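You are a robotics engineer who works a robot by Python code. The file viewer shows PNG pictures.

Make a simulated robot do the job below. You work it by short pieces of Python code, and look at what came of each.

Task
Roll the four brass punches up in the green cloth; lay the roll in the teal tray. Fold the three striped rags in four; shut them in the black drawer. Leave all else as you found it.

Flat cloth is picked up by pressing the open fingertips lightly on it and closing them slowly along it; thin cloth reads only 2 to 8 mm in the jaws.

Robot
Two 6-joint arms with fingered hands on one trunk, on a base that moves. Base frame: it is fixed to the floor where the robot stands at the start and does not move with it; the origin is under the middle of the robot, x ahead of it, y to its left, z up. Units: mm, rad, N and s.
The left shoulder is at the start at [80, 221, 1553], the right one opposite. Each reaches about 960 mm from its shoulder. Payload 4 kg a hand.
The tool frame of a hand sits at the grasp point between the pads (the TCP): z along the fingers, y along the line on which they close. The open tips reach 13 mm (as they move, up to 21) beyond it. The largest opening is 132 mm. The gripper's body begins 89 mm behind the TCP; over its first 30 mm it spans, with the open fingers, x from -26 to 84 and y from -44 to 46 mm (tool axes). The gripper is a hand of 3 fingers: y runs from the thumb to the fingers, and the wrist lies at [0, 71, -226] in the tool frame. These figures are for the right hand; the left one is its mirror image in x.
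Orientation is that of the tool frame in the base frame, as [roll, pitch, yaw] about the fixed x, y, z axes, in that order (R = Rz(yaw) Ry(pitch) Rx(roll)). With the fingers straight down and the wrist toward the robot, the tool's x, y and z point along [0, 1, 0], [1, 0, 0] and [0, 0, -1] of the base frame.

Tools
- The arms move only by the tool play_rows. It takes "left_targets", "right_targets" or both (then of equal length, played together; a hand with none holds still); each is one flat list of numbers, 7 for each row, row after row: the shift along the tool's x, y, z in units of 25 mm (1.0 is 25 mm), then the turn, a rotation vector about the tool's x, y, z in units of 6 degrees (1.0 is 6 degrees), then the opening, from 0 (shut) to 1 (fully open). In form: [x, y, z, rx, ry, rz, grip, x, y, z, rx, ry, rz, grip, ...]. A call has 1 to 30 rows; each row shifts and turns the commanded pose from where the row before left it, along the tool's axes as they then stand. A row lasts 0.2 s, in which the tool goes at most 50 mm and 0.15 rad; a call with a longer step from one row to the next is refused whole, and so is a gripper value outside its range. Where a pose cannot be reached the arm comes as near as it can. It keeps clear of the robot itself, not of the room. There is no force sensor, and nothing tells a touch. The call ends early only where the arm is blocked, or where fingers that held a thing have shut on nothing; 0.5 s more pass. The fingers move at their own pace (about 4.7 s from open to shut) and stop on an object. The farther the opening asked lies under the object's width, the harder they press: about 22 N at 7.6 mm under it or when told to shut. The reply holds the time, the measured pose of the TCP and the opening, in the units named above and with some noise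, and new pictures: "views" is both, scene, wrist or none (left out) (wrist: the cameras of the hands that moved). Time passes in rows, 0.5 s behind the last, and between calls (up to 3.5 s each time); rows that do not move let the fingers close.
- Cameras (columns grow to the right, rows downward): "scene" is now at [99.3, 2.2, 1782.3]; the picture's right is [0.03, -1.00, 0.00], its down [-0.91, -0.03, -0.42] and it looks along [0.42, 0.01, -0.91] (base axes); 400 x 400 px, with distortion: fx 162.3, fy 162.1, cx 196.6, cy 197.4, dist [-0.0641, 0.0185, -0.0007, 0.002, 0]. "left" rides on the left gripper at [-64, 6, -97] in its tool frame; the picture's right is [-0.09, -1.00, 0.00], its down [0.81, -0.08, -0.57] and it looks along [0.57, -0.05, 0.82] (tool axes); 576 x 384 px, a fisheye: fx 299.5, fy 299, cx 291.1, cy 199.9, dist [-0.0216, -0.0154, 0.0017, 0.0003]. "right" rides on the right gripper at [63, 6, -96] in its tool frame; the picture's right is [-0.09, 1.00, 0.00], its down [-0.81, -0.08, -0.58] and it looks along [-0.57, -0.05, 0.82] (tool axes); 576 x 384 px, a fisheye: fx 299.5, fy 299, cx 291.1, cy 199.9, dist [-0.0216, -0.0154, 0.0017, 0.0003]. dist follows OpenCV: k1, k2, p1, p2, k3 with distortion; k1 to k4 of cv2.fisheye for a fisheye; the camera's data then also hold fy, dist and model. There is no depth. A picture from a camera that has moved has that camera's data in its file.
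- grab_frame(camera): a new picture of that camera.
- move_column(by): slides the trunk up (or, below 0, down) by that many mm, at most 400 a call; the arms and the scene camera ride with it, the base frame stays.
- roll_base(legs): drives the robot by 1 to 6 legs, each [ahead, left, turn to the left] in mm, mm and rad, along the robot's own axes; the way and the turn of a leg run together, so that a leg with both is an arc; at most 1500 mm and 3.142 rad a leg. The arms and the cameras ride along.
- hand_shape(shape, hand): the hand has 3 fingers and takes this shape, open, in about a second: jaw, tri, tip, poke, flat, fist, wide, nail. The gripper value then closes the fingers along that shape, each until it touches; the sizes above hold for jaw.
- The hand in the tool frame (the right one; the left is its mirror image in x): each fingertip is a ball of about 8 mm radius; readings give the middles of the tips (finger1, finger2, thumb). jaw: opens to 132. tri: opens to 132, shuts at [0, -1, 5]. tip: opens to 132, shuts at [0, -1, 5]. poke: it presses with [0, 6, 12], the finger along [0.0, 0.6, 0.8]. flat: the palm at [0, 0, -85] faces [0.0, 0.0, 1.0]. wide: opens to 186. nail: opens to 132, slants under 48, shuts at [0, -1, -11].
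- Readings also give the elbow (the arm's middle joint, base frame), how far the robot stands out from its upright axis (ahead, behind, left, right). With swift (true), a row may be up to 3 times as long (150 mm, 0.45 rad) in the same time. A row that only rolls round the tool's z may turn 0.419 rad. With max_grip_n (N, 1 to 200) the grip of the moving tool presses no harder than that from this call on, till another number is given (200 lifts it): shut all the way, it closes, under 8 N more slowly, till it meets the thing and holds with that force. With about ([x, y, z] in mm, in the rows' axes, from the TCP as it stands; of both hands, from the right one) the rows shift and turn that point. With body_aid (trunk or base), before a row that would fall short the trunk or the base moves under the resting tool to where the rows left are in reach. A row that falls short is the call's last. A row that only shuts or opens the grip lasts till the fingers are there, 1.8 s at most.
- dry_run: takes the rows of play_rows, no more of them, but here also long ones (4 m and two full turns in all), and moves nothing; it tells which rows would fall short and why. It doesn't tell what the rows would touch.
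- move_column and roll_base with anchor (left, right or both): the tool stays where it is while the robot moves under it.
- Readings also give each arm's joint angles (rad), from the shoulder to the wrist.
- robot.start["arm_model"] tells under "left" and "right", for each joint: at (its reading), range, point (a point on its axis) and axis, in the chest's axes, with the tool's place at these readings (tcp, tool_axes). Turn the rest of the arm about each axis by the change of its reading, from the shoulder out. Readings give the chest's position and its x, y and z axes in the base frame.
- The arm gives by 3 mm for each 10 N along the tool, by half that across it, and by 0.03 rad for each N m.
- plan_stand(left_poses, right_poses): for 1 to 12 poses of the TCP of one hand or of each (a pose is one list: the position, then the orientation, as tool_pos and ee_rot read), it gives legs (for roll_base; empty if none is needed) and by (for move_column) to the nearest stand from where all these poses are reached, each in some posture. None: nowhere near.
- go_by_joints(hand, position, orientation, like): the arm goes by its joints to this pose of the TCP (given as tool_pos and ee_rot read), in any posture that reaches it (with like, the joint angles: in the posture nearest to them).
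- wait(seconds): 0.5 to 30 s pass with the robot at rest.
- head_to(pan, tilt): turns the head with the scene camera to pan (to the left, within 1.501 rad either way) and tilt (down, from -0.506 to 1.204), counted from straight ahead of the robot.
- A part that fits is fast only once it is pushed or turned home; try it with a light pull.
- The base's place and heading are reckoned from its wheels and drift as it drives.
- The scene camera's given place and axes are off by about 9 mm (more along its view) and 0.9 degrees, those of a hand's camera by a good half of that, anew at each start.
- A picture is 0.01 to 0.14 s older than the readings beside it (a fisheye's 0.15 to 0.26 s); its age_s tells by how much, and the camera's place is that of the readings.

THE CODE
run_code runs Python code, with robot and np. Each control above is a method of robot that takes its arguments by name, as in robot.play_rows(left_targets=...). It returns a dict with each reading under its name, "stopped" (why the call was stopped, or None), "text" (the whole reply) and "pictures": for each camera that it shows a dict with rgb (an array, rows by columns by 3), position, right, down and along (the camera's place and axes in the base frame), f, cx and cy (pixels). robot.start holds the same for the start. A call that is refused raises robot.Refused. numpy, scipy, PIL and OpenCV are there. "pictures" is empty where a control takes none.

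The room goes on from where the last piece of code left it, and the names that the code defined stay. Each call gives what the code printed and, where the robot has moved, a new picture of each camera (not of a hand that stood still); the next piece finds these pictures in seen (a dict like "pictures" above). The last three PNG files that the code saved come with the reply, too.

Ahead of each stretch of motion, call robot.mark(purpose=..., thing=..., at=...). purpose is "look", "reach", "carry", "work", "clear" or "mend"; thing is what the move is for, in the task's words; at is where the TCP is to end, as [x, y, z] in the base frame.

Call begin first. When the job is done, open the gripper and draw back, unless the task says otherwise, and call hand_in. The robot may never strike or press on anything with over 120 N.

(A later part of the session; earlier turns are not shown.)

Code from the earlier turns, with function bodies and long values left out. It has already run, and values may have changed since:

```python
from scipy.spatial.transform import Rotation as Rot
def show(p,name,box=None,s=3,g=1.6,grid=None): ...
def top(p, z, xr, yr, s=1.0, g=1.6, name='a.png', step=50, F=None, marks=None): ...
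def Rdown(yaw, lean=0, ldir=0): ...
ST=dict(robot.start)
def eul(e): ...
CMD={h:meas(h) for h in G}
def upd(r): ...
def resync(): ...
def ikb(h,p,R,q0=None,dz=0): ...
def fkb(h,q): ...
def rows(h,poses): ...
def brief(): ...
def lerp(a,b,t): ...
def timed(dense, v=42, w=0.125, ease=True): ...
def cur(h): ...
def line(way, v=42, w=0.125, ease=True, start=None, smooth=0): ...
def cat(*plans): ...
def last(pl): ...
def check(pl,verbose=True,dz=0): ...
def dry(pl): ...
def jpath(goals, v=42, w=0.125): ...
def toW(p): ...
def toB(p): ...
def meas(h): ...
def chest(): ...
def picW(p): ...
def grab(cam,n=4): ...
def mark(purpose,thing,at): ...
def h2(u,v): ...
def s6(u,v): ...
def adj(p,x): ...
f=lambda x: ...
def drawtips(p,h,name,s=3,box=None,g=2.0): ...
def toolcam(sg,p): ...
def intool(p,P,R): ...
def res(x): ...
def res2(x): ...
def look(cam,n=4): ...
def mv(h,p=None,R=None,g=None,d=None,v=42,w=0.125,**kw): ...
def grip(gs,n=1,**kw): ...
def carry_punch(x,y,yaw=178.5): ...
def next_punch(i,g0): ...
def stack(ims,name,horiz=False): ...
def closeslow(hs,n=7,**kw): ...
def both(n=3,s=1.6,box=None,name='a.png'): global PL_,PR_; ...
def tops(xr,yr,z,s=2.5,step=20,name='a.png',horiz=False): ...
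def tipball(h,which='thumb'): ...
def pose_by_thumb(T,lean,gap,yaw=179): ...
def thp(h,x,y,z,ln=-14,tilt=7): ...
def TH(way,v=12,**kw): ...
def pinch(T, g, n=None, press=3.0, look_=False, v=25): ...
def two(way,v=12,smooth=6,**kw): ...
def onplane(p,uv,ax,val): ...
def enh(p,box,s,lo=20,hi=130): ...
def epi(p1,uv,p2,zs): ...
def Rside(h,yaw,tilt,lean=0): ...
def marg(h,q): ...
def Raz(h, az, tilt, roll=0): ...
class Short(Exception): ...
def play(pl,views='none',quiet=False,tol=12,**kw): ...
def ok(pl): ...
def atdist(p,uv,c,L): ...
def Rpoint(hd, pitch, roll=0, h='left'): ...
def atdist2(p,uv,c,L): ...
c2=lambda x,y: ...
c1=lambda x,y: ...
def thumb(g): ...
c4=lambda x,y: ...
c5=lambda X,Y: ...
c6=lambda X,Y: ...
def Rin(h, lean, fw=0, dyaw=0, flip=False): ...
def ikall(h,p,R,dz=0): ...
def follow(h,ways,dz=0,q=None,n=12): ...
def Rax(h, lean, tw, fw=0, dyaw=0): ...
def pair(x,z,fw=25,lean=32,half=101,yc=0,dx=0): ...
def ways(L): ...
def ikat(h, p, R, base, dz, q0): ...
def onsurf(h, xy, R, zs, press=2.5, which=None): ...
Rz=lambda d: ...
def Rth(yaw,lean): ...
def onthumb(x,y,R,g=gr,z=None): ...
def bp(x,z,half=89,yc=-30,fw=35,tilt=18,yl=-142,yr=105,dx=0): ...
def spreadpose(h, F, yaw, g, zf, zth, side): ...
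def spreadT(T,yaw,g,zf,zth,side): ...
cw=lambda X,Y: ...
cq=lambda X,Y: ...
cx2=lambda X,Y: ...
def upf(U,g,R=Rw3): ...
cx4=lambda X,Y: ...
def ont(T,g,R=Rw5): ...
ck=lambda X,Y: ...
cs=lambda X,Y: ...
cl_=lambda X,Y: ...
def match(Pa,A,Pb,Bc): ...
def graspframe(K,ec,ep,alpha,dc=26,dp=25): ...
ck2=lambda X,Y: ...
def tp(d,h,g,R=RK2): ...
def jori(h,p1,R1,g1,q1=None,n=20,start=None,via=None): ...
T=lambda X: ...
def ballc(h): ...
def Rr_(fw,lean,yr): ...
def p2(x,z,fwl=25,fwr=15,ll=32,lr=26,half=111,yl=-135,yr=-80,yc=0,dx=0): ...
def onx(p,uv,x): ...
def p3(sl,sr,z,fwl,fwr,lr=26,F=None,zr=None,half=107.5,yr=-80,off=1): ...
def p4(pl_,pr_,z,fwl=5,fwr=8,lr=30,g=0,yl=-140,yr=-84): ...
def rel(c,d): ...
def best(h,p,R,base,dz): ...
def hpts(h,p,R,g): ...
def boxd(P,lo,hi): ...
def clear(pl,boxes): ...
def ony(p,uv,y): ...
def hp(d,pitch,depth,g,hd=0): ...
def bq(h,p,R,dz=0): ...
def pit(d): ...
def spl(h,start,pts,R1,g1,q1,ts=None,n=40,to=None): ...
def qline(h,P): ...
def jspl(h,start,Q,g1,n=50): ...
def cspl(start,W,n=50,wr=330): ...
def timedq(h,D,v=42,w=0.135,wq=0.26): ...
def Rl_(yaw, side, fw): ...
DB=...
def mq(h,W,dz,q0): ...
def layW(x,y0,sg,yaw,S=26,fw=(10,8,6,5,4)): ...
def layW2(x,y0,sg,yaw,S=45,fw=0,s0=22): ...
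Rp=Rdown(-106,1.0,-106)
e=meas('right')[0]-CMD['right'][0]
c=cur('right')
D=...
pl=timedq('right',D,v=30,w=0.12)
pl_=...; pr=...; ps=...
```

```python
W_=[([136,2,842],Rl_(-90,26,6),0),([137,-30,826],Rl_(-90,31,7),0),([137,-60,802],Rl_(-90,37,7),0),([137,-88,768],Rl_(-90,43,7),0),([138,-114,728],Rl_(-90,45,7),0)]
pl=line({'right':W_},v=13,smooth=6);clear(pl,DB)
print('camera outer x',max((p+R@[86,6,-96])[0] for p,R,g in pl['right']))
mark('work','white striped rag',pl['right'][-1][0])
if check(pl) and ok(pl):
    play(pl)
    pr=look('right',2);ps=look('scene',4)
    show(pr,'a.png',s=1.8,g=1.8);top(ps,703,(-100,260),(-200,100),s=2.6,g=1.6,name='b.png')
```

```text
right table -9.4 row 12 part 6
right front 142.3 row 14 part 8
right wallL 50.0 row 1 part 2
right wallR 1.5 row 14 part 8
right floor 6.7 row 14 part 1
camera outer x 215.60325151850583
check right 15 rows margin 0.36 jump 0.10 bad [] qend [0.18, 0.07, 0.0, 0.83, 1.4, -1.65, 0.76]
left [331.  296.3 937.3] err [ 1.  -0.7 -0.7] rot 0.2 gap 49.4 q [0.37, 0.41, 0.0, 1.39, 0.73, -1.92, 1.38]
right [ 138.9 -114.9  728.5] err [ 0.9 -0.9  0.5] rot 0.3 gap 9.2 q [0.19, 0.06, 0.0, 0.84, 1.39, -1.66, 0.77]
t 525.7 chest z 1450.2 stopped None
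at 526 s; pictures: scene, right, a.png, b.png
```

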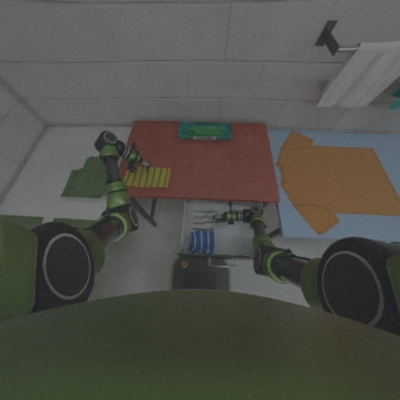

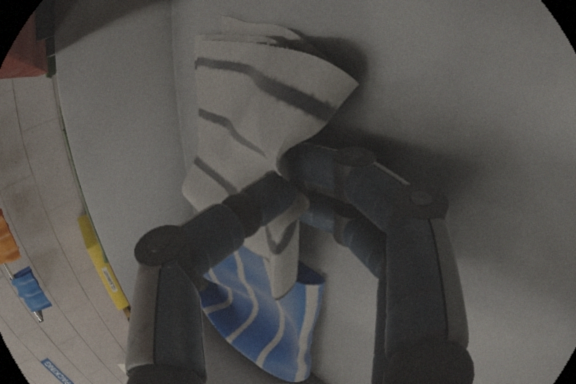

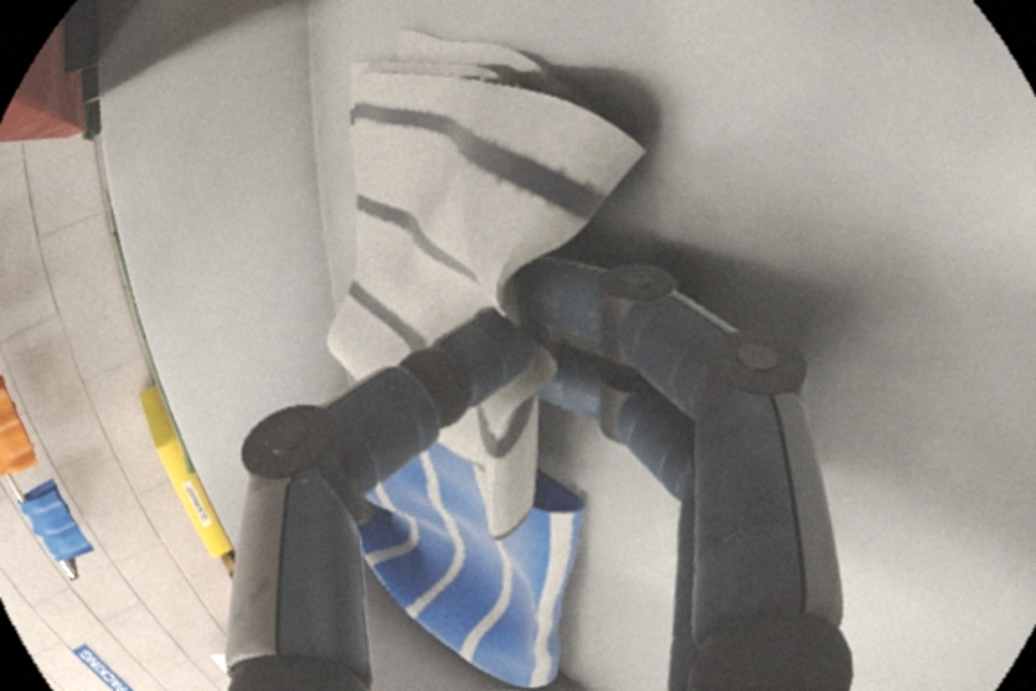

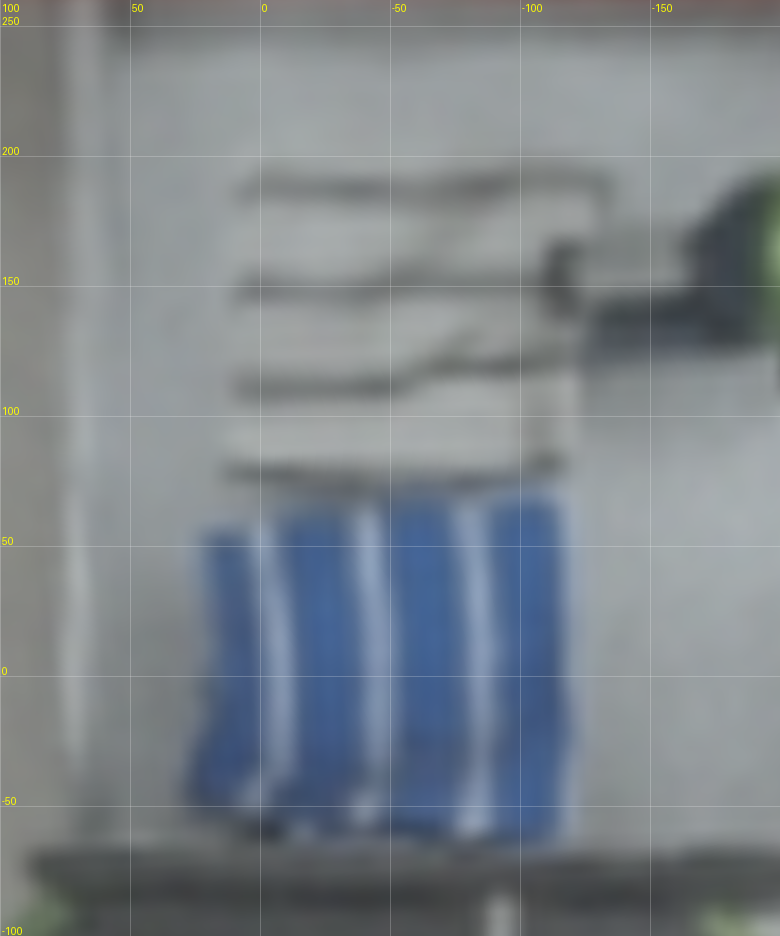

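```python
c=cur('right')
P=[(c[0]+[dx,dy,dz],Rl_(-90,s,f),g) for dx,dy,dz,s,f,g in [(0,0,0,45,7,.09),(-1,-1,3,45,7,.13),(-2,-5,6,44,7,.16),(-3,-13,10,43,8,.17),(-5,-23,17,41,8,.18),(-12,-33,32,39,8,.19),(-24,-38,55,36,7,.2),(-36,-38,78,34,5,.22),(-42,-36,92,32,4,.24)]]
pl={'right':P};clear(pl,DB);print('camera outer x',[round((p+R@[86,6,-96])[0]) for p,R,g in P])
mark('clear','white striped rag',P[-1][0])
if check(pl) and ok(pl):
    play(pl)
    pr=look('right',3);ps=look('scene',4)
    show(pr,'a.png',box=(100,0,420,330),s=3,g=1.8);top(ps,703,(-100,260),(-200,100),s=2.6,g=1.6,name='b.png');top(pr,708,(-100,260),(-200,100),s=2.6,g=1.6,name='c.png')
```

```text
right table -6.7 row 2 part 6
right front 134.9 row 6 part 7
right wallL 145.7 row 1 part 2
right wallR 1.5 row 0 part 8
right floor 2.5 row 0 part 1
camera outer x [216, 215, 213, 211, 209, 201, 190, 181, 176]
check right 9 rows margin 0.30 jump 0.19 bad [] qend [0.23, -0.25, 0.0, 1.62, 1.22, -1.7, 1.24]
left [331.  296.3 937.2] err [ 1.  -0.7 -0.8] rot 0.2 gap 49.4 q [0.37, 0.42, 0.0, 1.38, 0.73, -1.92, 1.38]
right [  96.2 -150.9  820.1] err [ 0.2 -0.9  0.1] rot 0.2 gap 30.0 q [0.24, -0.25, 0.0, 1.63, 1.22, -1.71, 1.24]
t 528.1 chest z 1450.2 stopped None
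at 528 s; pictures: scene, right, a.png, b.png, c.png
```

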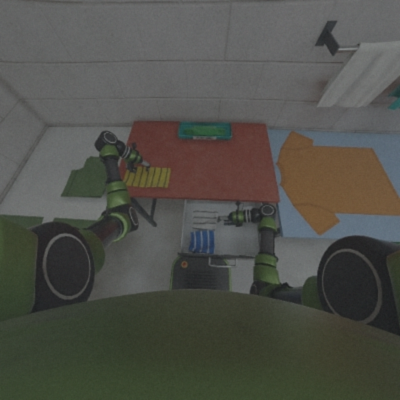

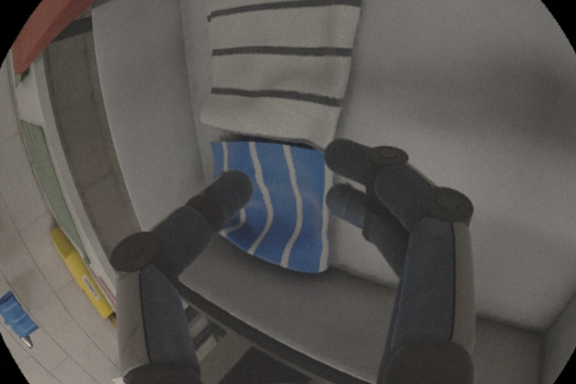

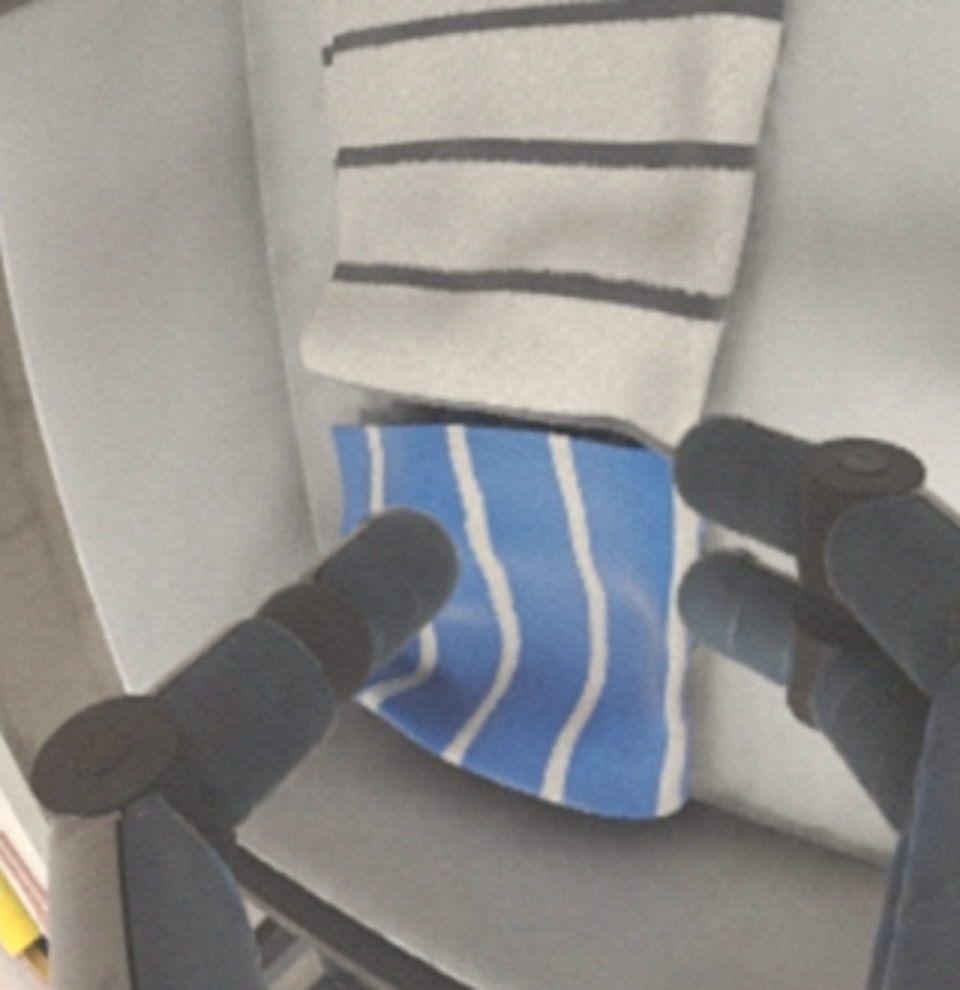

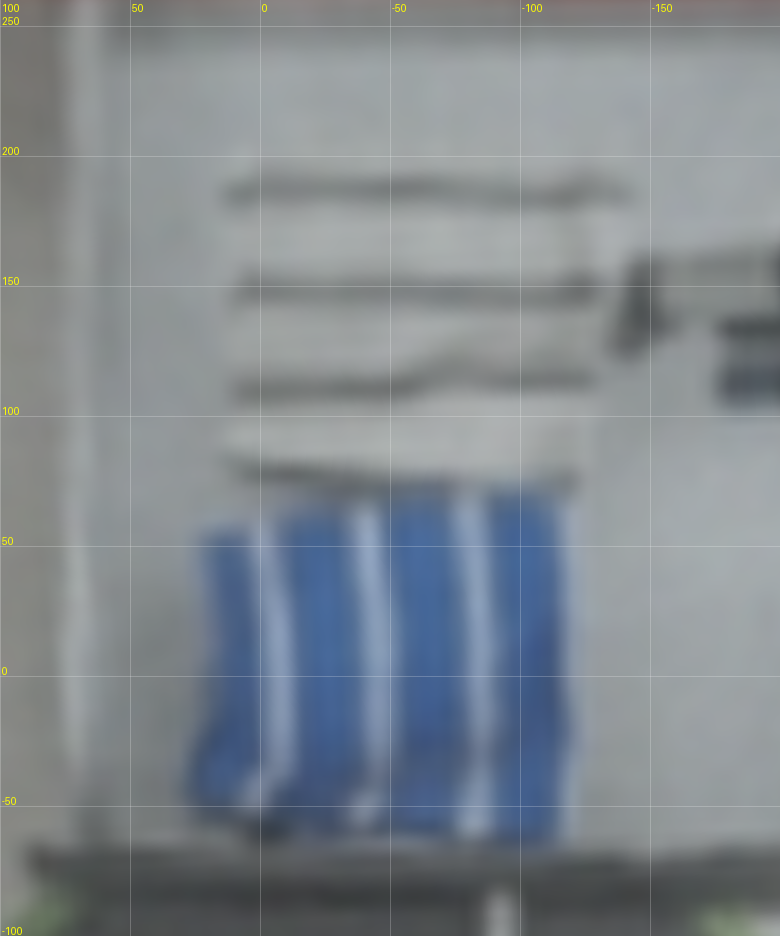

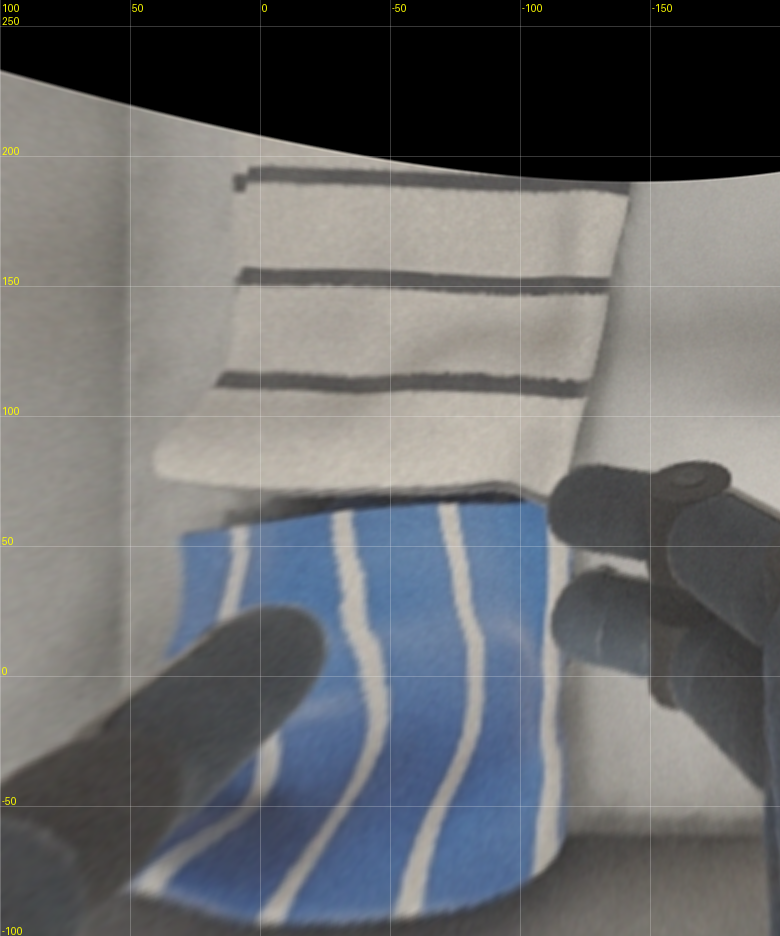

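```python
q0=ST['left_joint angles']
for s,f in [(10,12),(10,18),(15,18),(15,24),(5,12)]:
    print(s,f,mq('left',[([336,292,930],Rl_(90,s*.6,f*.6)),([330,280,995],Rl_(90,s,f)),([300,200,1000],Rl_(90,s,f)),([200,50,1000],Rl_(90,s,f)),([120,-150,980],Rl_(90,s,f))],0,q0))
for p,s,f in [([120,-400,920],20,10),([160,-420,930],12,10),([200,-400,940],15,12)]: print(p,mq('right',[(p,Rl_(-90,s,f))],0,ST['right_joint angles']))
W=layW2(70,-322,1,90);print(mq('left',W,0,[-.8,-.2,0,1.5,.7,-1.5,1.1]))
```

```text
10 12 [0.11, 0.02, 0.08, 0.28, 0.48]
10 18 [0.14, 0.07, 0.13, 0.36, 0.45]
15 18 [0.12, 0.05, 0.11, 0.35, 0.45]
15 24 [0.15, 0.09, 0.16, 0.39, 0.43]
5 12 [0.12, 0.04, 0.09, 0.27, 0.49]
[120, -400, 920] [-108]
[160, -420, 930] [-74]
[200, -400, 940] [-49]
[0.88, 0.96, 1.06, 1.09, 0.78, 0.92]
at 528 s; pictures: none, as the robot has not moved
```

```python
def tryp(h,D,**k):
    pl=timedq(h,D,**k);a=check(pl);b=ok(pl);return pl,a and b
c=cur('right')
for p,R in [([40,-400,900],Rdown(0,36,0)),([0,-420,890],Rdown(10,34,10)),([60,-440,900],Rdown(-10,38,0))]:
    q1,e=ikb('right',p,R,np.array([0,-.5,0,2,0,-1.6,0]));print(p,e,np.round(q1,2),marg('right',q1))
    D=jori('right',p,R,.2,q1,n=30,via=[0,15,20]);pl,o=tryp('right',D);clear(pl,{k:DB[k] for k in('table','wallR')})
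for dz in (0,105):
    q=np.array([-1.5,-.5,0,1.5,.2,-1,1.4])
    print(dz,mq('right',[hp(310,58,-45,0),hp(310,58,5,0),hp(180,44,5,0),hp(0,22,5,0)],dz,q))
```

```text
[40, -400, 900] 0.002020671311471532 [ 0.7 -0.5  0.   2.2 -0.1 -1.8 -0.8] 0.21508878656970487
check right 17 rows margin 0.22 jump 0.15 bad [] qend [0.74, -0.5, 0.0, 2.24, -0.05, -1.79, -0.75]
right hand would fall short: row 5, 6, 7, 8, 9, 10, 11, 12, 13, 14, 15, 16, 17 (row 5: the arm would meet the robot's body; short by 13.0 mm and 0.105 rad; no clear posture reaches the last pose from here; it does with the base 100.0 mm ahead and 0.0 to the left; it does with the tool turned by [0.209, -0.035, 0.157] rad about the base axes; with body_aid the robot looks for a place from which the rows are in reach)
right table 66.3 row 0 part 6
right wallR 66.6 row 14 part 2
[0, -420, 890] 0.0013700363402521128 [ 1.  -0.5  0.   2.2 -0.1 -1.8 -1.2] 0.24139088472110193
check right 18 rows margin 0.24 jump 0.18 bad [] qend [0.97, -0.49, 0.0, 2.22, -0.1, -1.77, -1.16]
right hand would fall short: row 4, 5, 6, 7, 8, 9, 10, 11, 12, 13, 14, 15, 16, 17, 18 (row 4: the arm would meet the robot's body; short by 10.0 mm and 0.087 rad; the last pose is in reach with the trunk moved by 100.0 mm; with body_aid the robot looks for a place from which the rows are in reach)
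right table 67.0 row 0 part 6
right wallR 56.6 row 14 part 2
[60, -440, 900] 0.035551971789728604 [ 0.9 -0.4  0.   2.1  0.1 -1.9 -0.7] 0.12608846092891457
check right 15 rows margin 0.13 jump 0.17 bad [] qend [0.87, -0.37, 0.0, 2.15, 0.05, -1.88, -0.72]
right hand would fall short: row 4, 5, 6, 7, 8, 9, 10, 13, 14, 15 (row 4: the arm would meet the robot's body; short by 7.0 mm and 0.052 rad; another posture of the arm reaches the last pose; with body_aid the robot looks for a place from which the rows are in reach)
right table 66.9 row 0 part 6
right wallR 65.9 row 12 part 2
0 [0.08, 0.31, 0.58, 0.85]
105 [0.08, 0.31, 0.74, 0.81]
at 528 s; pictures: scene
```

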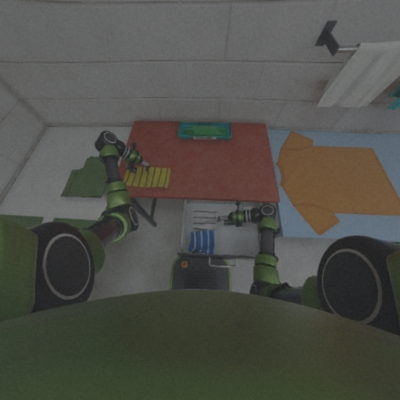

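```python
c=cur('right');p=[235,-440,945];R=Rdown(-35,32,-10)
q1,e=ikb('right',p,R,np.array([.5,-.2,0,1.8,.3,-1.6,0.3]));print(e,np.round(q1,2),marg('right',q1))
Dr=spl('right',c,[[105,-215,885],[170,-340,935],p],R,.1,q1,n=40)
pr_=timedq('right',Dr,v=40);n=len(pr_['right'])
Rp=Rdown(90,1.0,90)
a=line({'left':[([337,292,885],Rp,.38)]},v=26);a=cat(a,line({'left':[([338,292,861.3],Rp,.38)]},v=8,start=last(a)))
L=[cur('left')]*(n-len(a['left']))+a['left'];print(n,len(a['left']))
pl={'left':L,'right':pr_['right']};clear(pr_,{k:DB[k] for k in('table','wallR')})
mark('reach','yellow striped rag',[338,292,861])
if check(pl) and ok(pl):
    play(pl);print(ST['left_fingertips'])
```

```text
40.950721295064355 [ 0.5  0.1  0.   1.9  0.3 -2.   0.1] 0.0
13 8
right table 70.0 row 0 part 6
right wallR 112.6 row 6 part 1
check left 13 rows margin 0.09 jump 0.09 bad [] qend [0.34, 0.49, 0.0, 1.04, 0.65, -1.76, 1.28]
check right 13 rows margin 0.00 jump 0.13 bad [(6, 4), (7, 13), (8, 16), (9, 14), (10, 6), (11, 15), (12, 41)] qend [0.51, 0.07, 0.0, 1.89, 0.27, -2.01, 0.15]
at 528 s; pictures: none, as the robot has not moved
```

```python
res=[]
for p in ([200,-440,930],[250,-430,930],[150,-440,900]):
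  for yaw in (-70,-40,-10):
    for lean,ld in ((45,0),(45,-25),(55,-10),(35,-40)):
        R=Rdown(yaw,lean,ld);q1,e=ikb('right',p,R,np.array([.5,-.2,0,1.8,.3,-1.6,0.3]))
        if e>1 or marg('right',q1)<.2: continue
        Dr=spl('right',c,[[105,-215,880],[(105+p[0])/2,-335,p[2]-5],p],R,.1,q1,n=20);Q=qline('right',Dr)
        res.append((round(Rot.from_matrix(c[1].T@R).magnitude(),2),round(min(marg('right',q) for q in Q),2),p,yaw,lean,ld,np.round(q1,1).tolist()))
for r in sorted(res,key=lambda r:r[0])[:14]: print(r)
```

```text
(1.03, np.float64(0.09), [250, -430, 930], -70, 45, 0, [0.7, -0.0, 0.0, 1.8, 0.8, -1.8, 0.5])
(1.12, np.float64(0.06), [250, -430, 930], -70, 35, -40, [0.4, -0.0, 0.0, 1.9, 0.3, -1.8, 0.8])
(1.12, np.float64(0.15), [150, -440, 900], -70, 35, -40, [0.5, -0.2, 0.0, 2.0, 0.3, -1.8, 0.6])
(1.2, np.float64(0.18), [200, -440, 930], -70, 45, -25, [0.6, -0.2, 0.0, 2.0, 0.5, -1.6, 0.5])
(1.2, np.float64(0.17), [250, -430, 930], -70, 45, -25, [0.5, -0.1, 0.0, 1.9, 0.5, -1.6, 0.6])
(1.2, np.float64(0.25), [150, -440, 900], -70, 45, -25, [0.7, -0.3, 0.0, 2.0, 0.5, -1.6, 0.4])
(1.25, np.float64(0.2), [200, -440, 930], -70, 55, -10, [0.8, -0.2, 0.0, 2.0, 0.8, -1.6, 0.2])
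(1.25, np.float64(0.2), [250, -430, 930], -70, 55, -10, [0.6, -0.2, 0.0, 1.9, 0.8, -1.5, 0.3])
(1.25, np.float64(0.24), [150, -440, 900], -70, 55, -10, [0.9, -0.3, 0.0, 1.9, 0.8, -1.6, 0.1])
(1.49, np.float64(0.11), [200, -440, 930], -40, 45, -25, [0.5, -0.2, 0.0, 2.1, 0.2, -1.8, 0.2])
(1.49, np.float64(0.09), [250, -430, 930], -40, 45, -25, [0.4, -0.1, 0.0, 1.9, 0.2, -1.8, 0.3])
(1.49, np.float64(0.21), [150, -440, 900], -40, 45, -25, [0.6, -0.3, 0.0, 2.1, 0.2, -1.7, 0.1])
(1.55, np.float64(0.2), [200, -440, 930], -40, 55, -10, [0.7, -0.2, 0.0, 2.0, 0.4, -1.6, -0.1])
(1.55, np.float64(0.18), [250, -430, 930], -40, 55, -10, [0.6, -0.1, 0.0, 1.9, 0.4, -1.6, 0.0])
at 528 s; pictures: none, as the robot has not moved
```

```python
p=[240,-425,930];R=Rdown(-70,50,-20);q1,e=ikb('right',p,R,np.array([.5,-.2,0,1.8,.3,-1.6,0.3]))
Dr=spl('right',c,[[118,-205,880],[175,-325,922],p],R,.2,q1,n=40)
pr_=timedq('right',Dr,v=40);n=len(pr_['right'])
L=[cur('left')]*(n-len(a['left']))+a['left']
pl={'left':L,'right':pr_['right']};clear(pr_,{k:DB[k] for k in('table','wallR')})
mark('reach','yellow striped rag',[338,292,861])
if check(pl) and ok(pl):
    play(pl);print(ST['left_fingertips'])
```

```text
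right table 55.5 row 10 part 2
right wallR 99.8 row 6 part 1
check left 11 rows margin 0.09 jump 0.09 bad [] qend [0.34, 0.49, 0.0, 1.04, 0.65, -1.76, 1.28]
check right 11 rows margin 0.25 jump 0.14 bad [] qend [0.54, -0.19, 0.0, 1.97, 0.58, -1.52, 0.5]
left [338.9 291.1 865.5] err [ 0.9 -0.9  4.2] rot 0.4 gap 49.6 q [0.34, 0.49, 0.0, 1.06, 0.65, -1.77, 1.28]
right [ 240.4 -425.4  929. ] err [ 0.4 -0.4 -1. ] rot 0.3 gap 25.6 q [0.55, -0.19, 0.0, 1.97, 0.58, -1.53, 0.49]
t 531.3 chest z 1450.2 stopped None
[[-12.2, 32.6, 4.8], [11.6, 33.5, 5.5], [-0.2, -34.0, 3.8]]
at 531 s; pictures: scene, right, left
```

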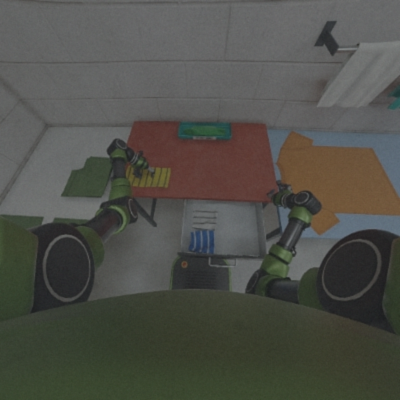

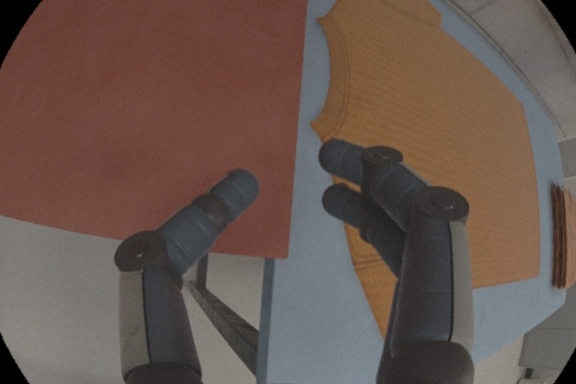

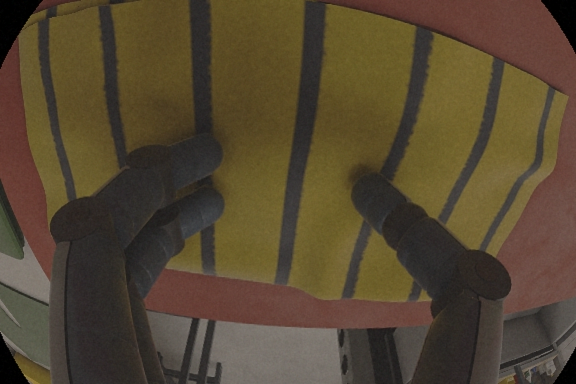

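```python
c=cur('left');n=10
P=[(c[0]+[0,0,min(1,(i+1)*.5)*.9],c[1],.38*(1-(i+1)/n)) for i in range(n)];P+=[P[-1]]
play({'left':P});print(ST['left_fingertips'])
pl_=look('left',3);show(pl_,'a.png',s=1.8,g=1.7)
```

```text
left [339.5 291.2 863.6] err [ 1.5 -0.8  1.4] rot 0.2 gap 12.4 q [0.34, 0.48, 0.0, 1.06, 0.65, -1.76, 1.29]
right [ 240.9 -424.9  929. ] err [ 0.9  0.1 -1. ] rot 0.3 gap 25.6 q [0.55, -0.19, 0.0, 1.97, 0.58, -1.53, 0.49]
t 534.9 chest z 1450.2 stopped None
[[-11.8, 11.1, 2.8], [12.0, 7.2, 2.1], [0.4, -6.6, 0.2]]
at 535 s; pictures: scene, left, a.png
```

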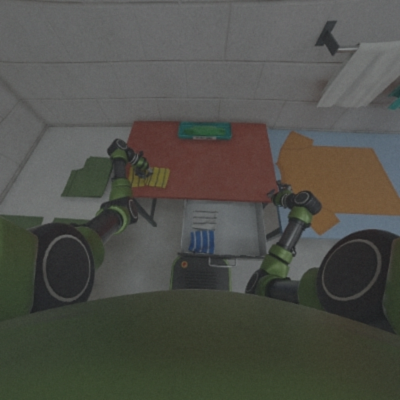

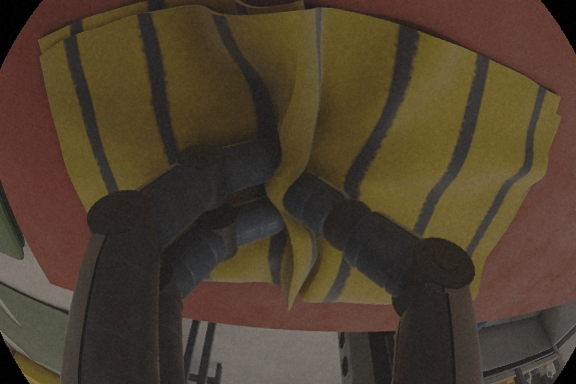

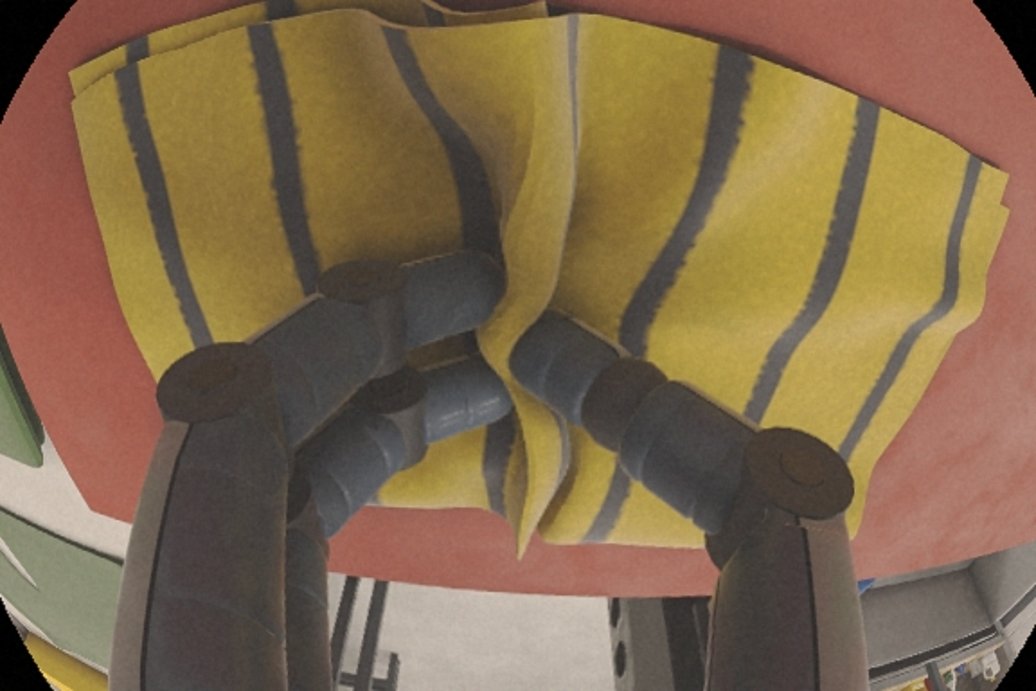

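```python
c=cur('left')
pl=line({'left':[(c[0]+[0,0,25],c[1],0)]},v=10);pl=cat(pl,line({'left':[([336,288,930],Rl_(90,6,10),0),([328,268,1000],Rl_(90,11,17),0)]},v=20,start=last(pl),smooth=6))
mark('work','yellow striped rag',pl['left'][-1][0])
if check(pl) and ok(pl): play(pl)
pl_=look('left',2);ps=look('scene',4)
show(pl_,'a.png',s=1.8,g=1.6);show(ps,'b.png',box=(115,135,185,205),s=12,g=1.4)
```

```text
check left 11 rows margin 0.06 jump 0.10 bad [] qend [0.43, 0.34, 0.0, 1.6, 1.0, -1.95, 1.39]
left [328.2 267.2 999.4] err [ 0.2 -0.8 -0.6] rot 0.1 gap 9.0 q [0.43, 0.34, 0.0, 1.61, 1.0, -1.95, 1.39]
right [ 241.2 -424.9  929. ] err [ 1.2  0.1 -1. ] rot 0.3 gap 25.6 q [0.55, -0.19, 0.0, 1.97, 0.58, -1.53, 0.49]
t 537.8 chest z 1450.2 stopped None
at 539 s; pictures: scene, left, a.png, b.png
```

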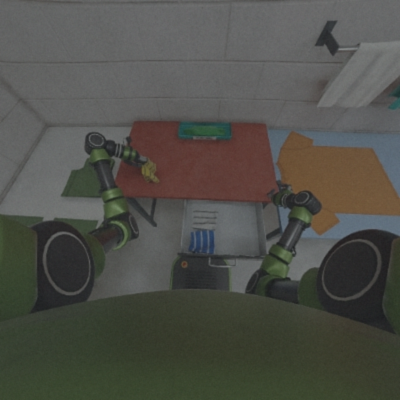

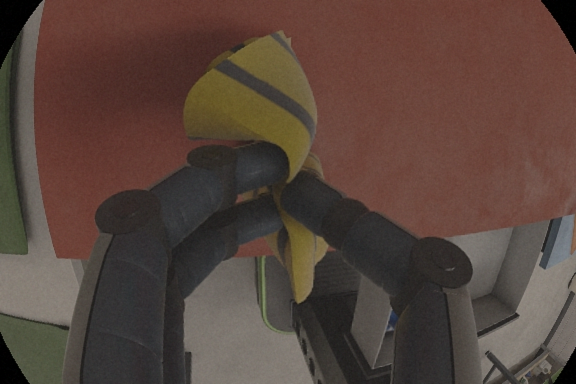

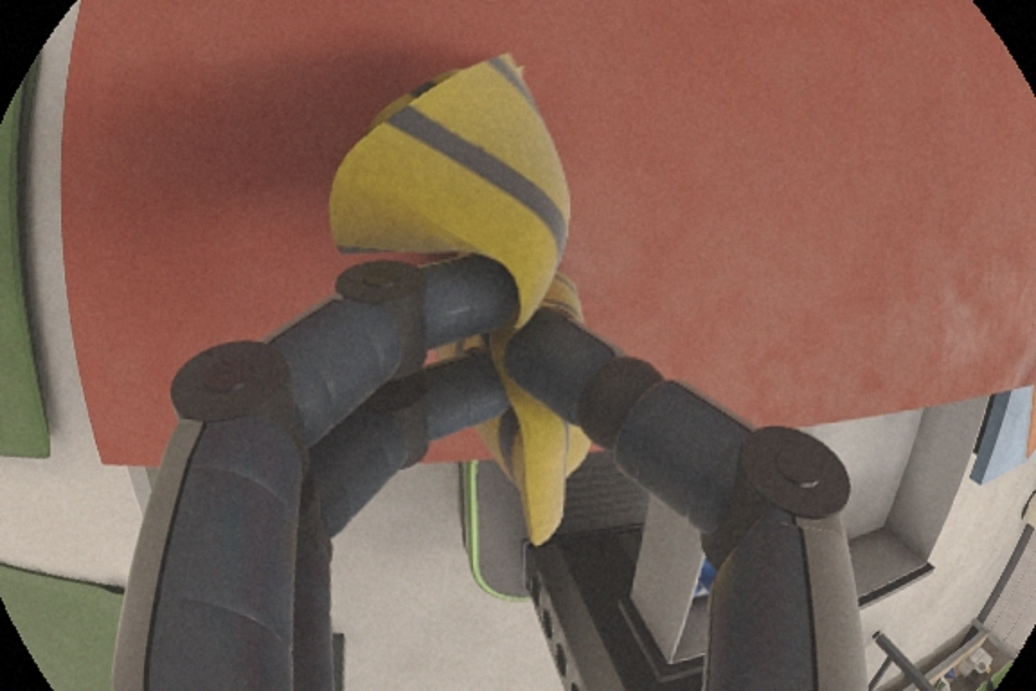

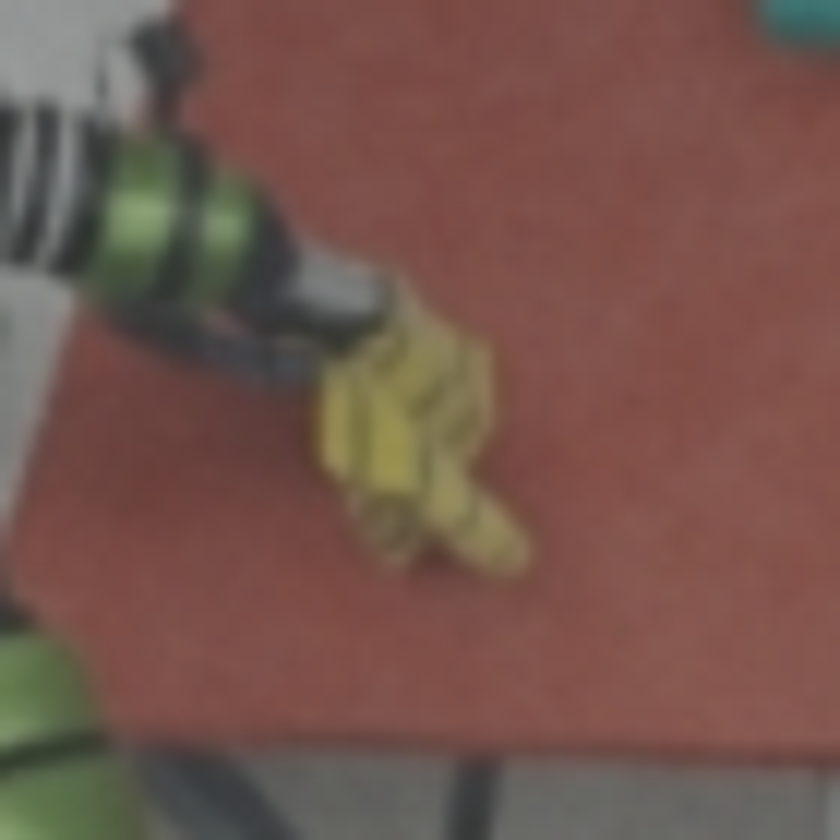

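```python
c=cur('left')
D=cspl(c,[([230,120,1003],Rl_(90,11,10),0),([120,-90,985],Rl_(90,11,4),0),([76,-270,925],Rl_(90,11,0),0),([72,-312,858],Rl_(90,11,-2),0)])
pl=timedq('left',D,v=36,w=0.12);clear(pl,DB)
mark('carry','yellow striped rag',pl['left'][-1][0])
if check(pl) and ok(pl):
    play(pl)
    for i in range(2): grab('scene',1)
    pl_=look('left',2);ps=look('scene',4)
    show(pl_,'a.png',s=1.8,g=1.8);show(ps,'b.png',box=(200,190,280,265),s=11,g=1.6)
```

```text
left table 101.0 row 20 part 6
left front 126.3 row 20 part 1
left wallL 176.0 row 8 part 1
left wallR 61.2 row 20 part 2
left floor 141.0 row 20 part 0
check left 21 rows margin 0.06 jump 0.14 bad [] qend [-0.96, 0.2, 0.0, 1.41, 0.62, -0.93, 2.35]
left [  72.2 -313.3  856.9] err [ 0.2 -1.3 -1.1] rot 0.2 gap 8.8 q [-0.97, 0.2, 0.0, 1.41, 0.62, -0.92, 2.35]
right [ 241.1 -426.   928.5] err [ 1.1 -1.  -1.5] rot 0.4 gap 25.6 q [0.55, -0.19, 0.0, 1.97, 0.58, -1.53, 0.5]
t 544.8 chest z 1450.2 stopped None
at 546 s; pictures: scene, left, a.png, b.png
```

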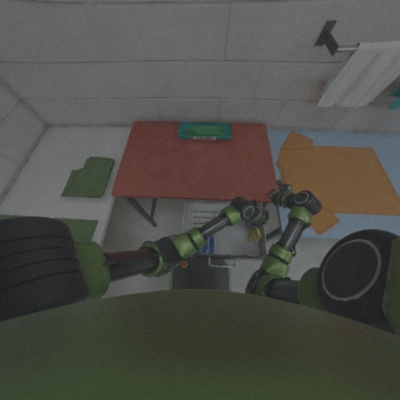

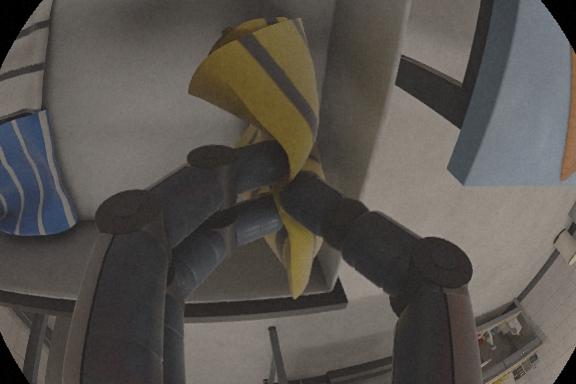

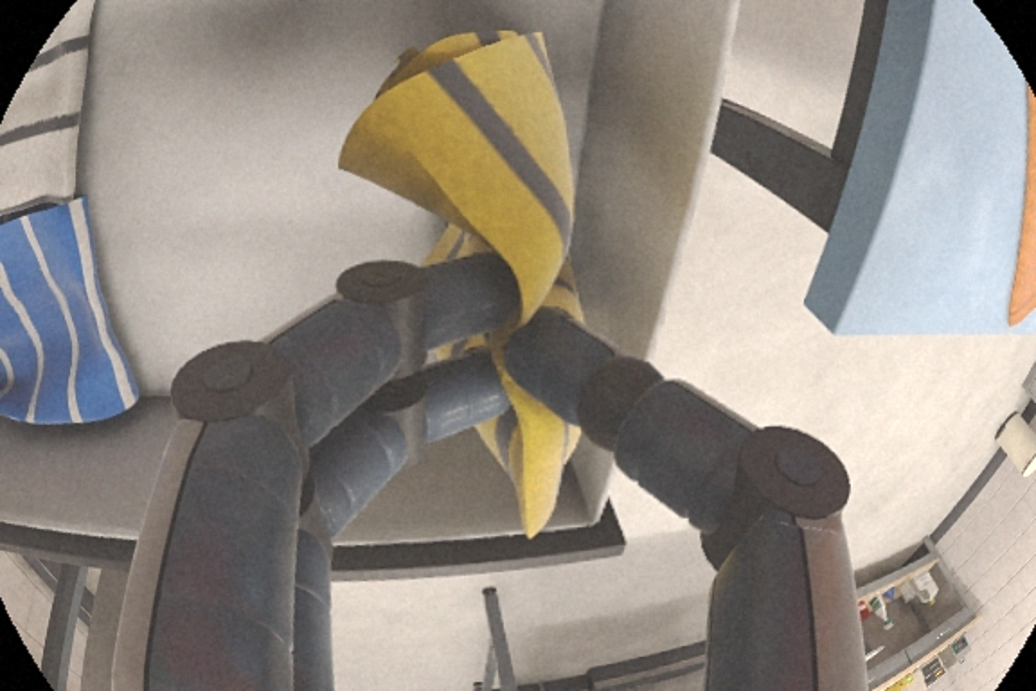

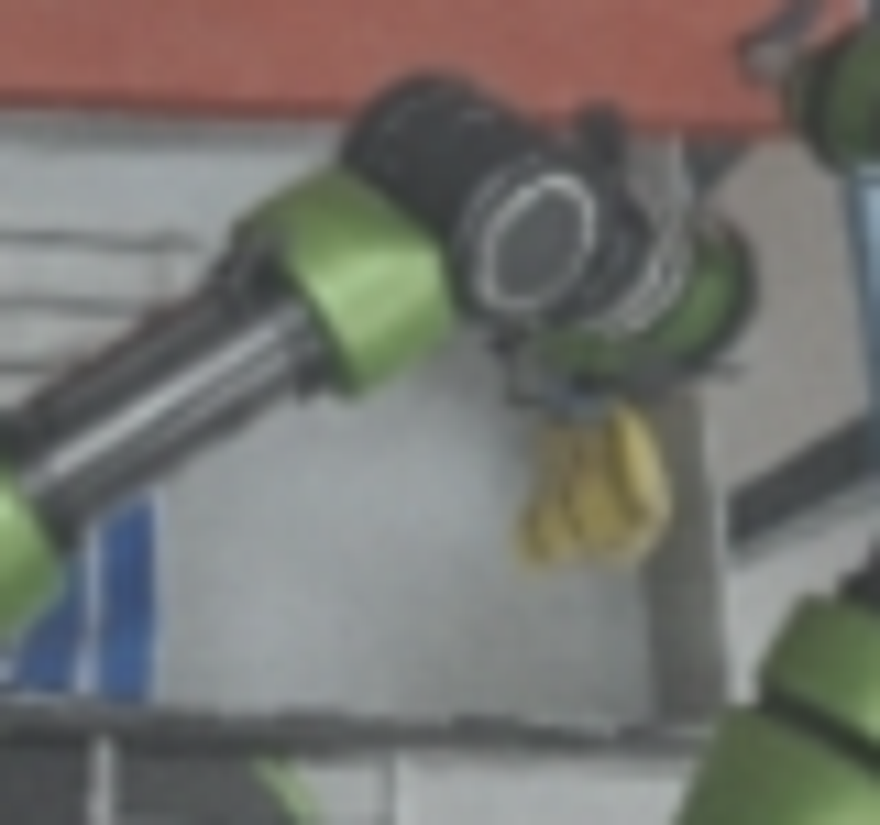

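```python
W_=[([72,-326,843],Rl_(90,15,-2),0),([72,-294,827],Rl_(90,24,-1),0),([72,-264,803],Rl_(90,33,0),0),([72,-236,768],Rl_(90,41,0),0),([72,-210,727],Rl_(90,45,0),0)]
pl=line({'left':W_},v=13,smooth=6);clear(pl,DB)
mark('work','yellow striped rag',pl['left'][-1][0])
if check(pl) and ok(pl):
    play(pl)
    pl_=look('left',2);ps=look('scene',4)
    show(pl_,'a.png',s=1.8,g=1.9);top(ps,703,(-100,260),(-400,-100),s=2.6,g=1.6,name='b.png')
```

```text
left table 47.0 row 10 part 6
left front 89.8 row 15 part 8
left wallL 7.5 row 15 part 8
left wallR 44.0 row 1 part 2
left floor 7.1 row 15 part 0
check left 16 rows margin 0.68 jump 0.14 bad [] qend [-0.6, 0.07, 0.0, 0.83, 1.9, -1.06, 0.84]
left [  72.8 -210.6  726.5] err [ 0.8 -0.6 -0.5] rot 0.3 gap 8.8 q [-0.61, 0.06, 0.0, 0.84, 1.91, -1.05, 0.84]
right [ 241.1 -425.7  928.6] err [ 1.1 -0.7 -1.4] rot 0.4 gap 25.6 q [0.55, -0.18, 0.0, 1.97, 0.58, -1.53, 0.5]
t 549.1 chest z 1450.2 stopped None
at 549 s; pictures: scene, left, a.png, b.png
```

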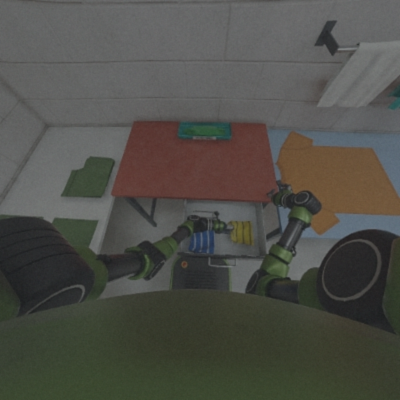

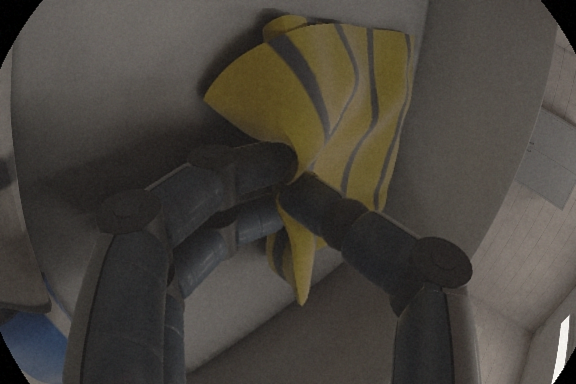

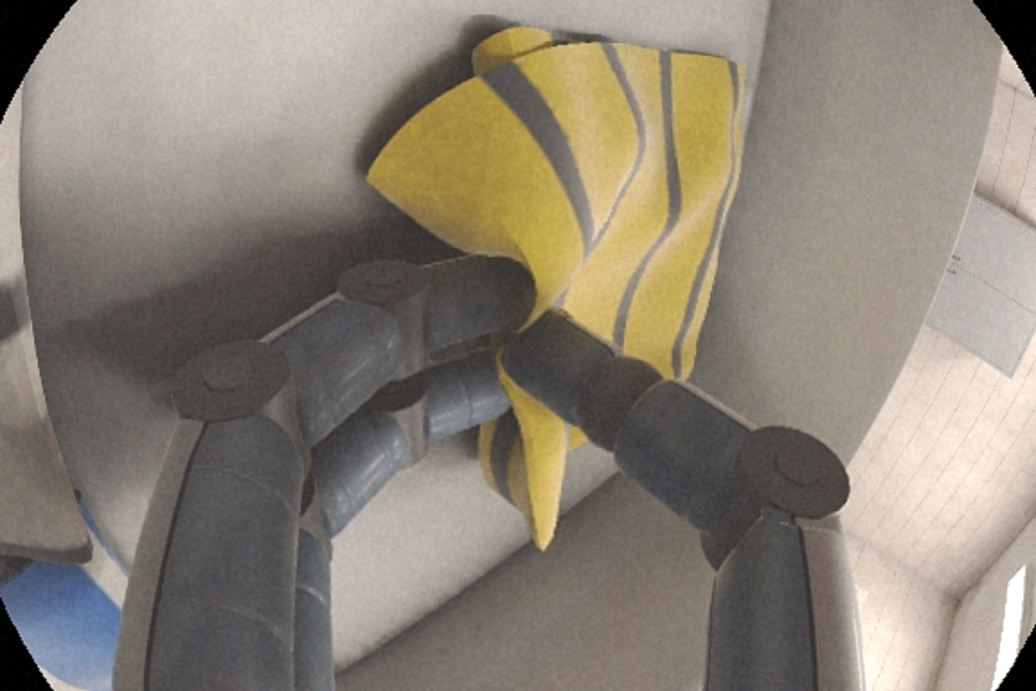

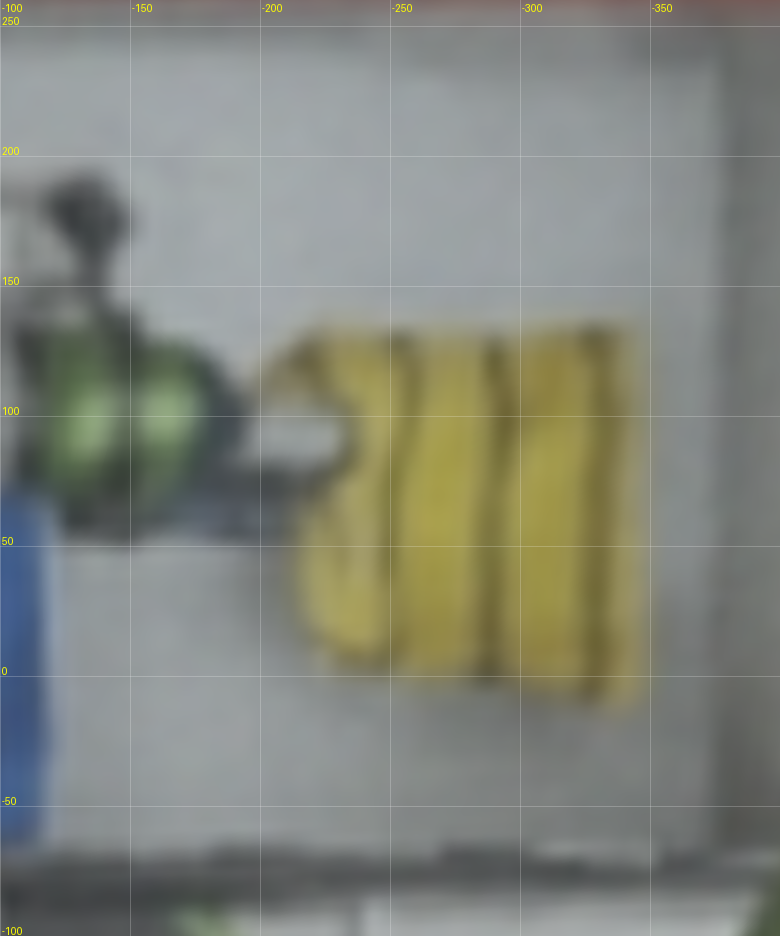

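```python
pl=line({'left':[([72,-190,726],Rl_(90,42,0),0)]},v=8);clear(pl,DB)
mark('work','yellow striped rag',pl['left'][-1][0])
if check(pl) and ok(pl):
    play(pl)
    pl_=look('left',3);ps=look('scene',4)
    show(pl_,'a.png',box=(170,0,430,320),s=3.2,g=1.9);top(ps,703,(-100,260),(-400,-100),s=2.6,g=1.6,name='b.png');top(pl_,705,(-20,180),(-380,-140),s=4,g=1.9,name='c.png',step=20)
```

```text
left table 49.8 row 3 part 6
left front 90.0 row 0 part 8
left wallL 1.9 row 3 part 8
left wallR 147.1 row 0 part 2
left floor 6.3 row 3 part 0
check left 4 rows margin 0.81 jump 0.04 bad [] qend [-0.56, 0.02, 0.0, 0.93, 1.8, -1.04, 0.93]
left [  71.5 -190.2  724.6] err [-0.5 -0.2 -1.4] rot 0.3 gap 8.8 q [-0.57, 0.02, 0.0, 0.93, 1.8, -1.04, 0.92]
right [ 241.  -425.5  928.7] err [ 1.  -0.5 -1.3] rot 0.4 gap 25.6 q [0.55, -0.18, 0.0, 1.97, 0.58, -1.53, 0.5]
t 550.4 chest z 1450.2 stopped None
at 550 s; pictures: scene, left, a.png, b.png, c.png
```

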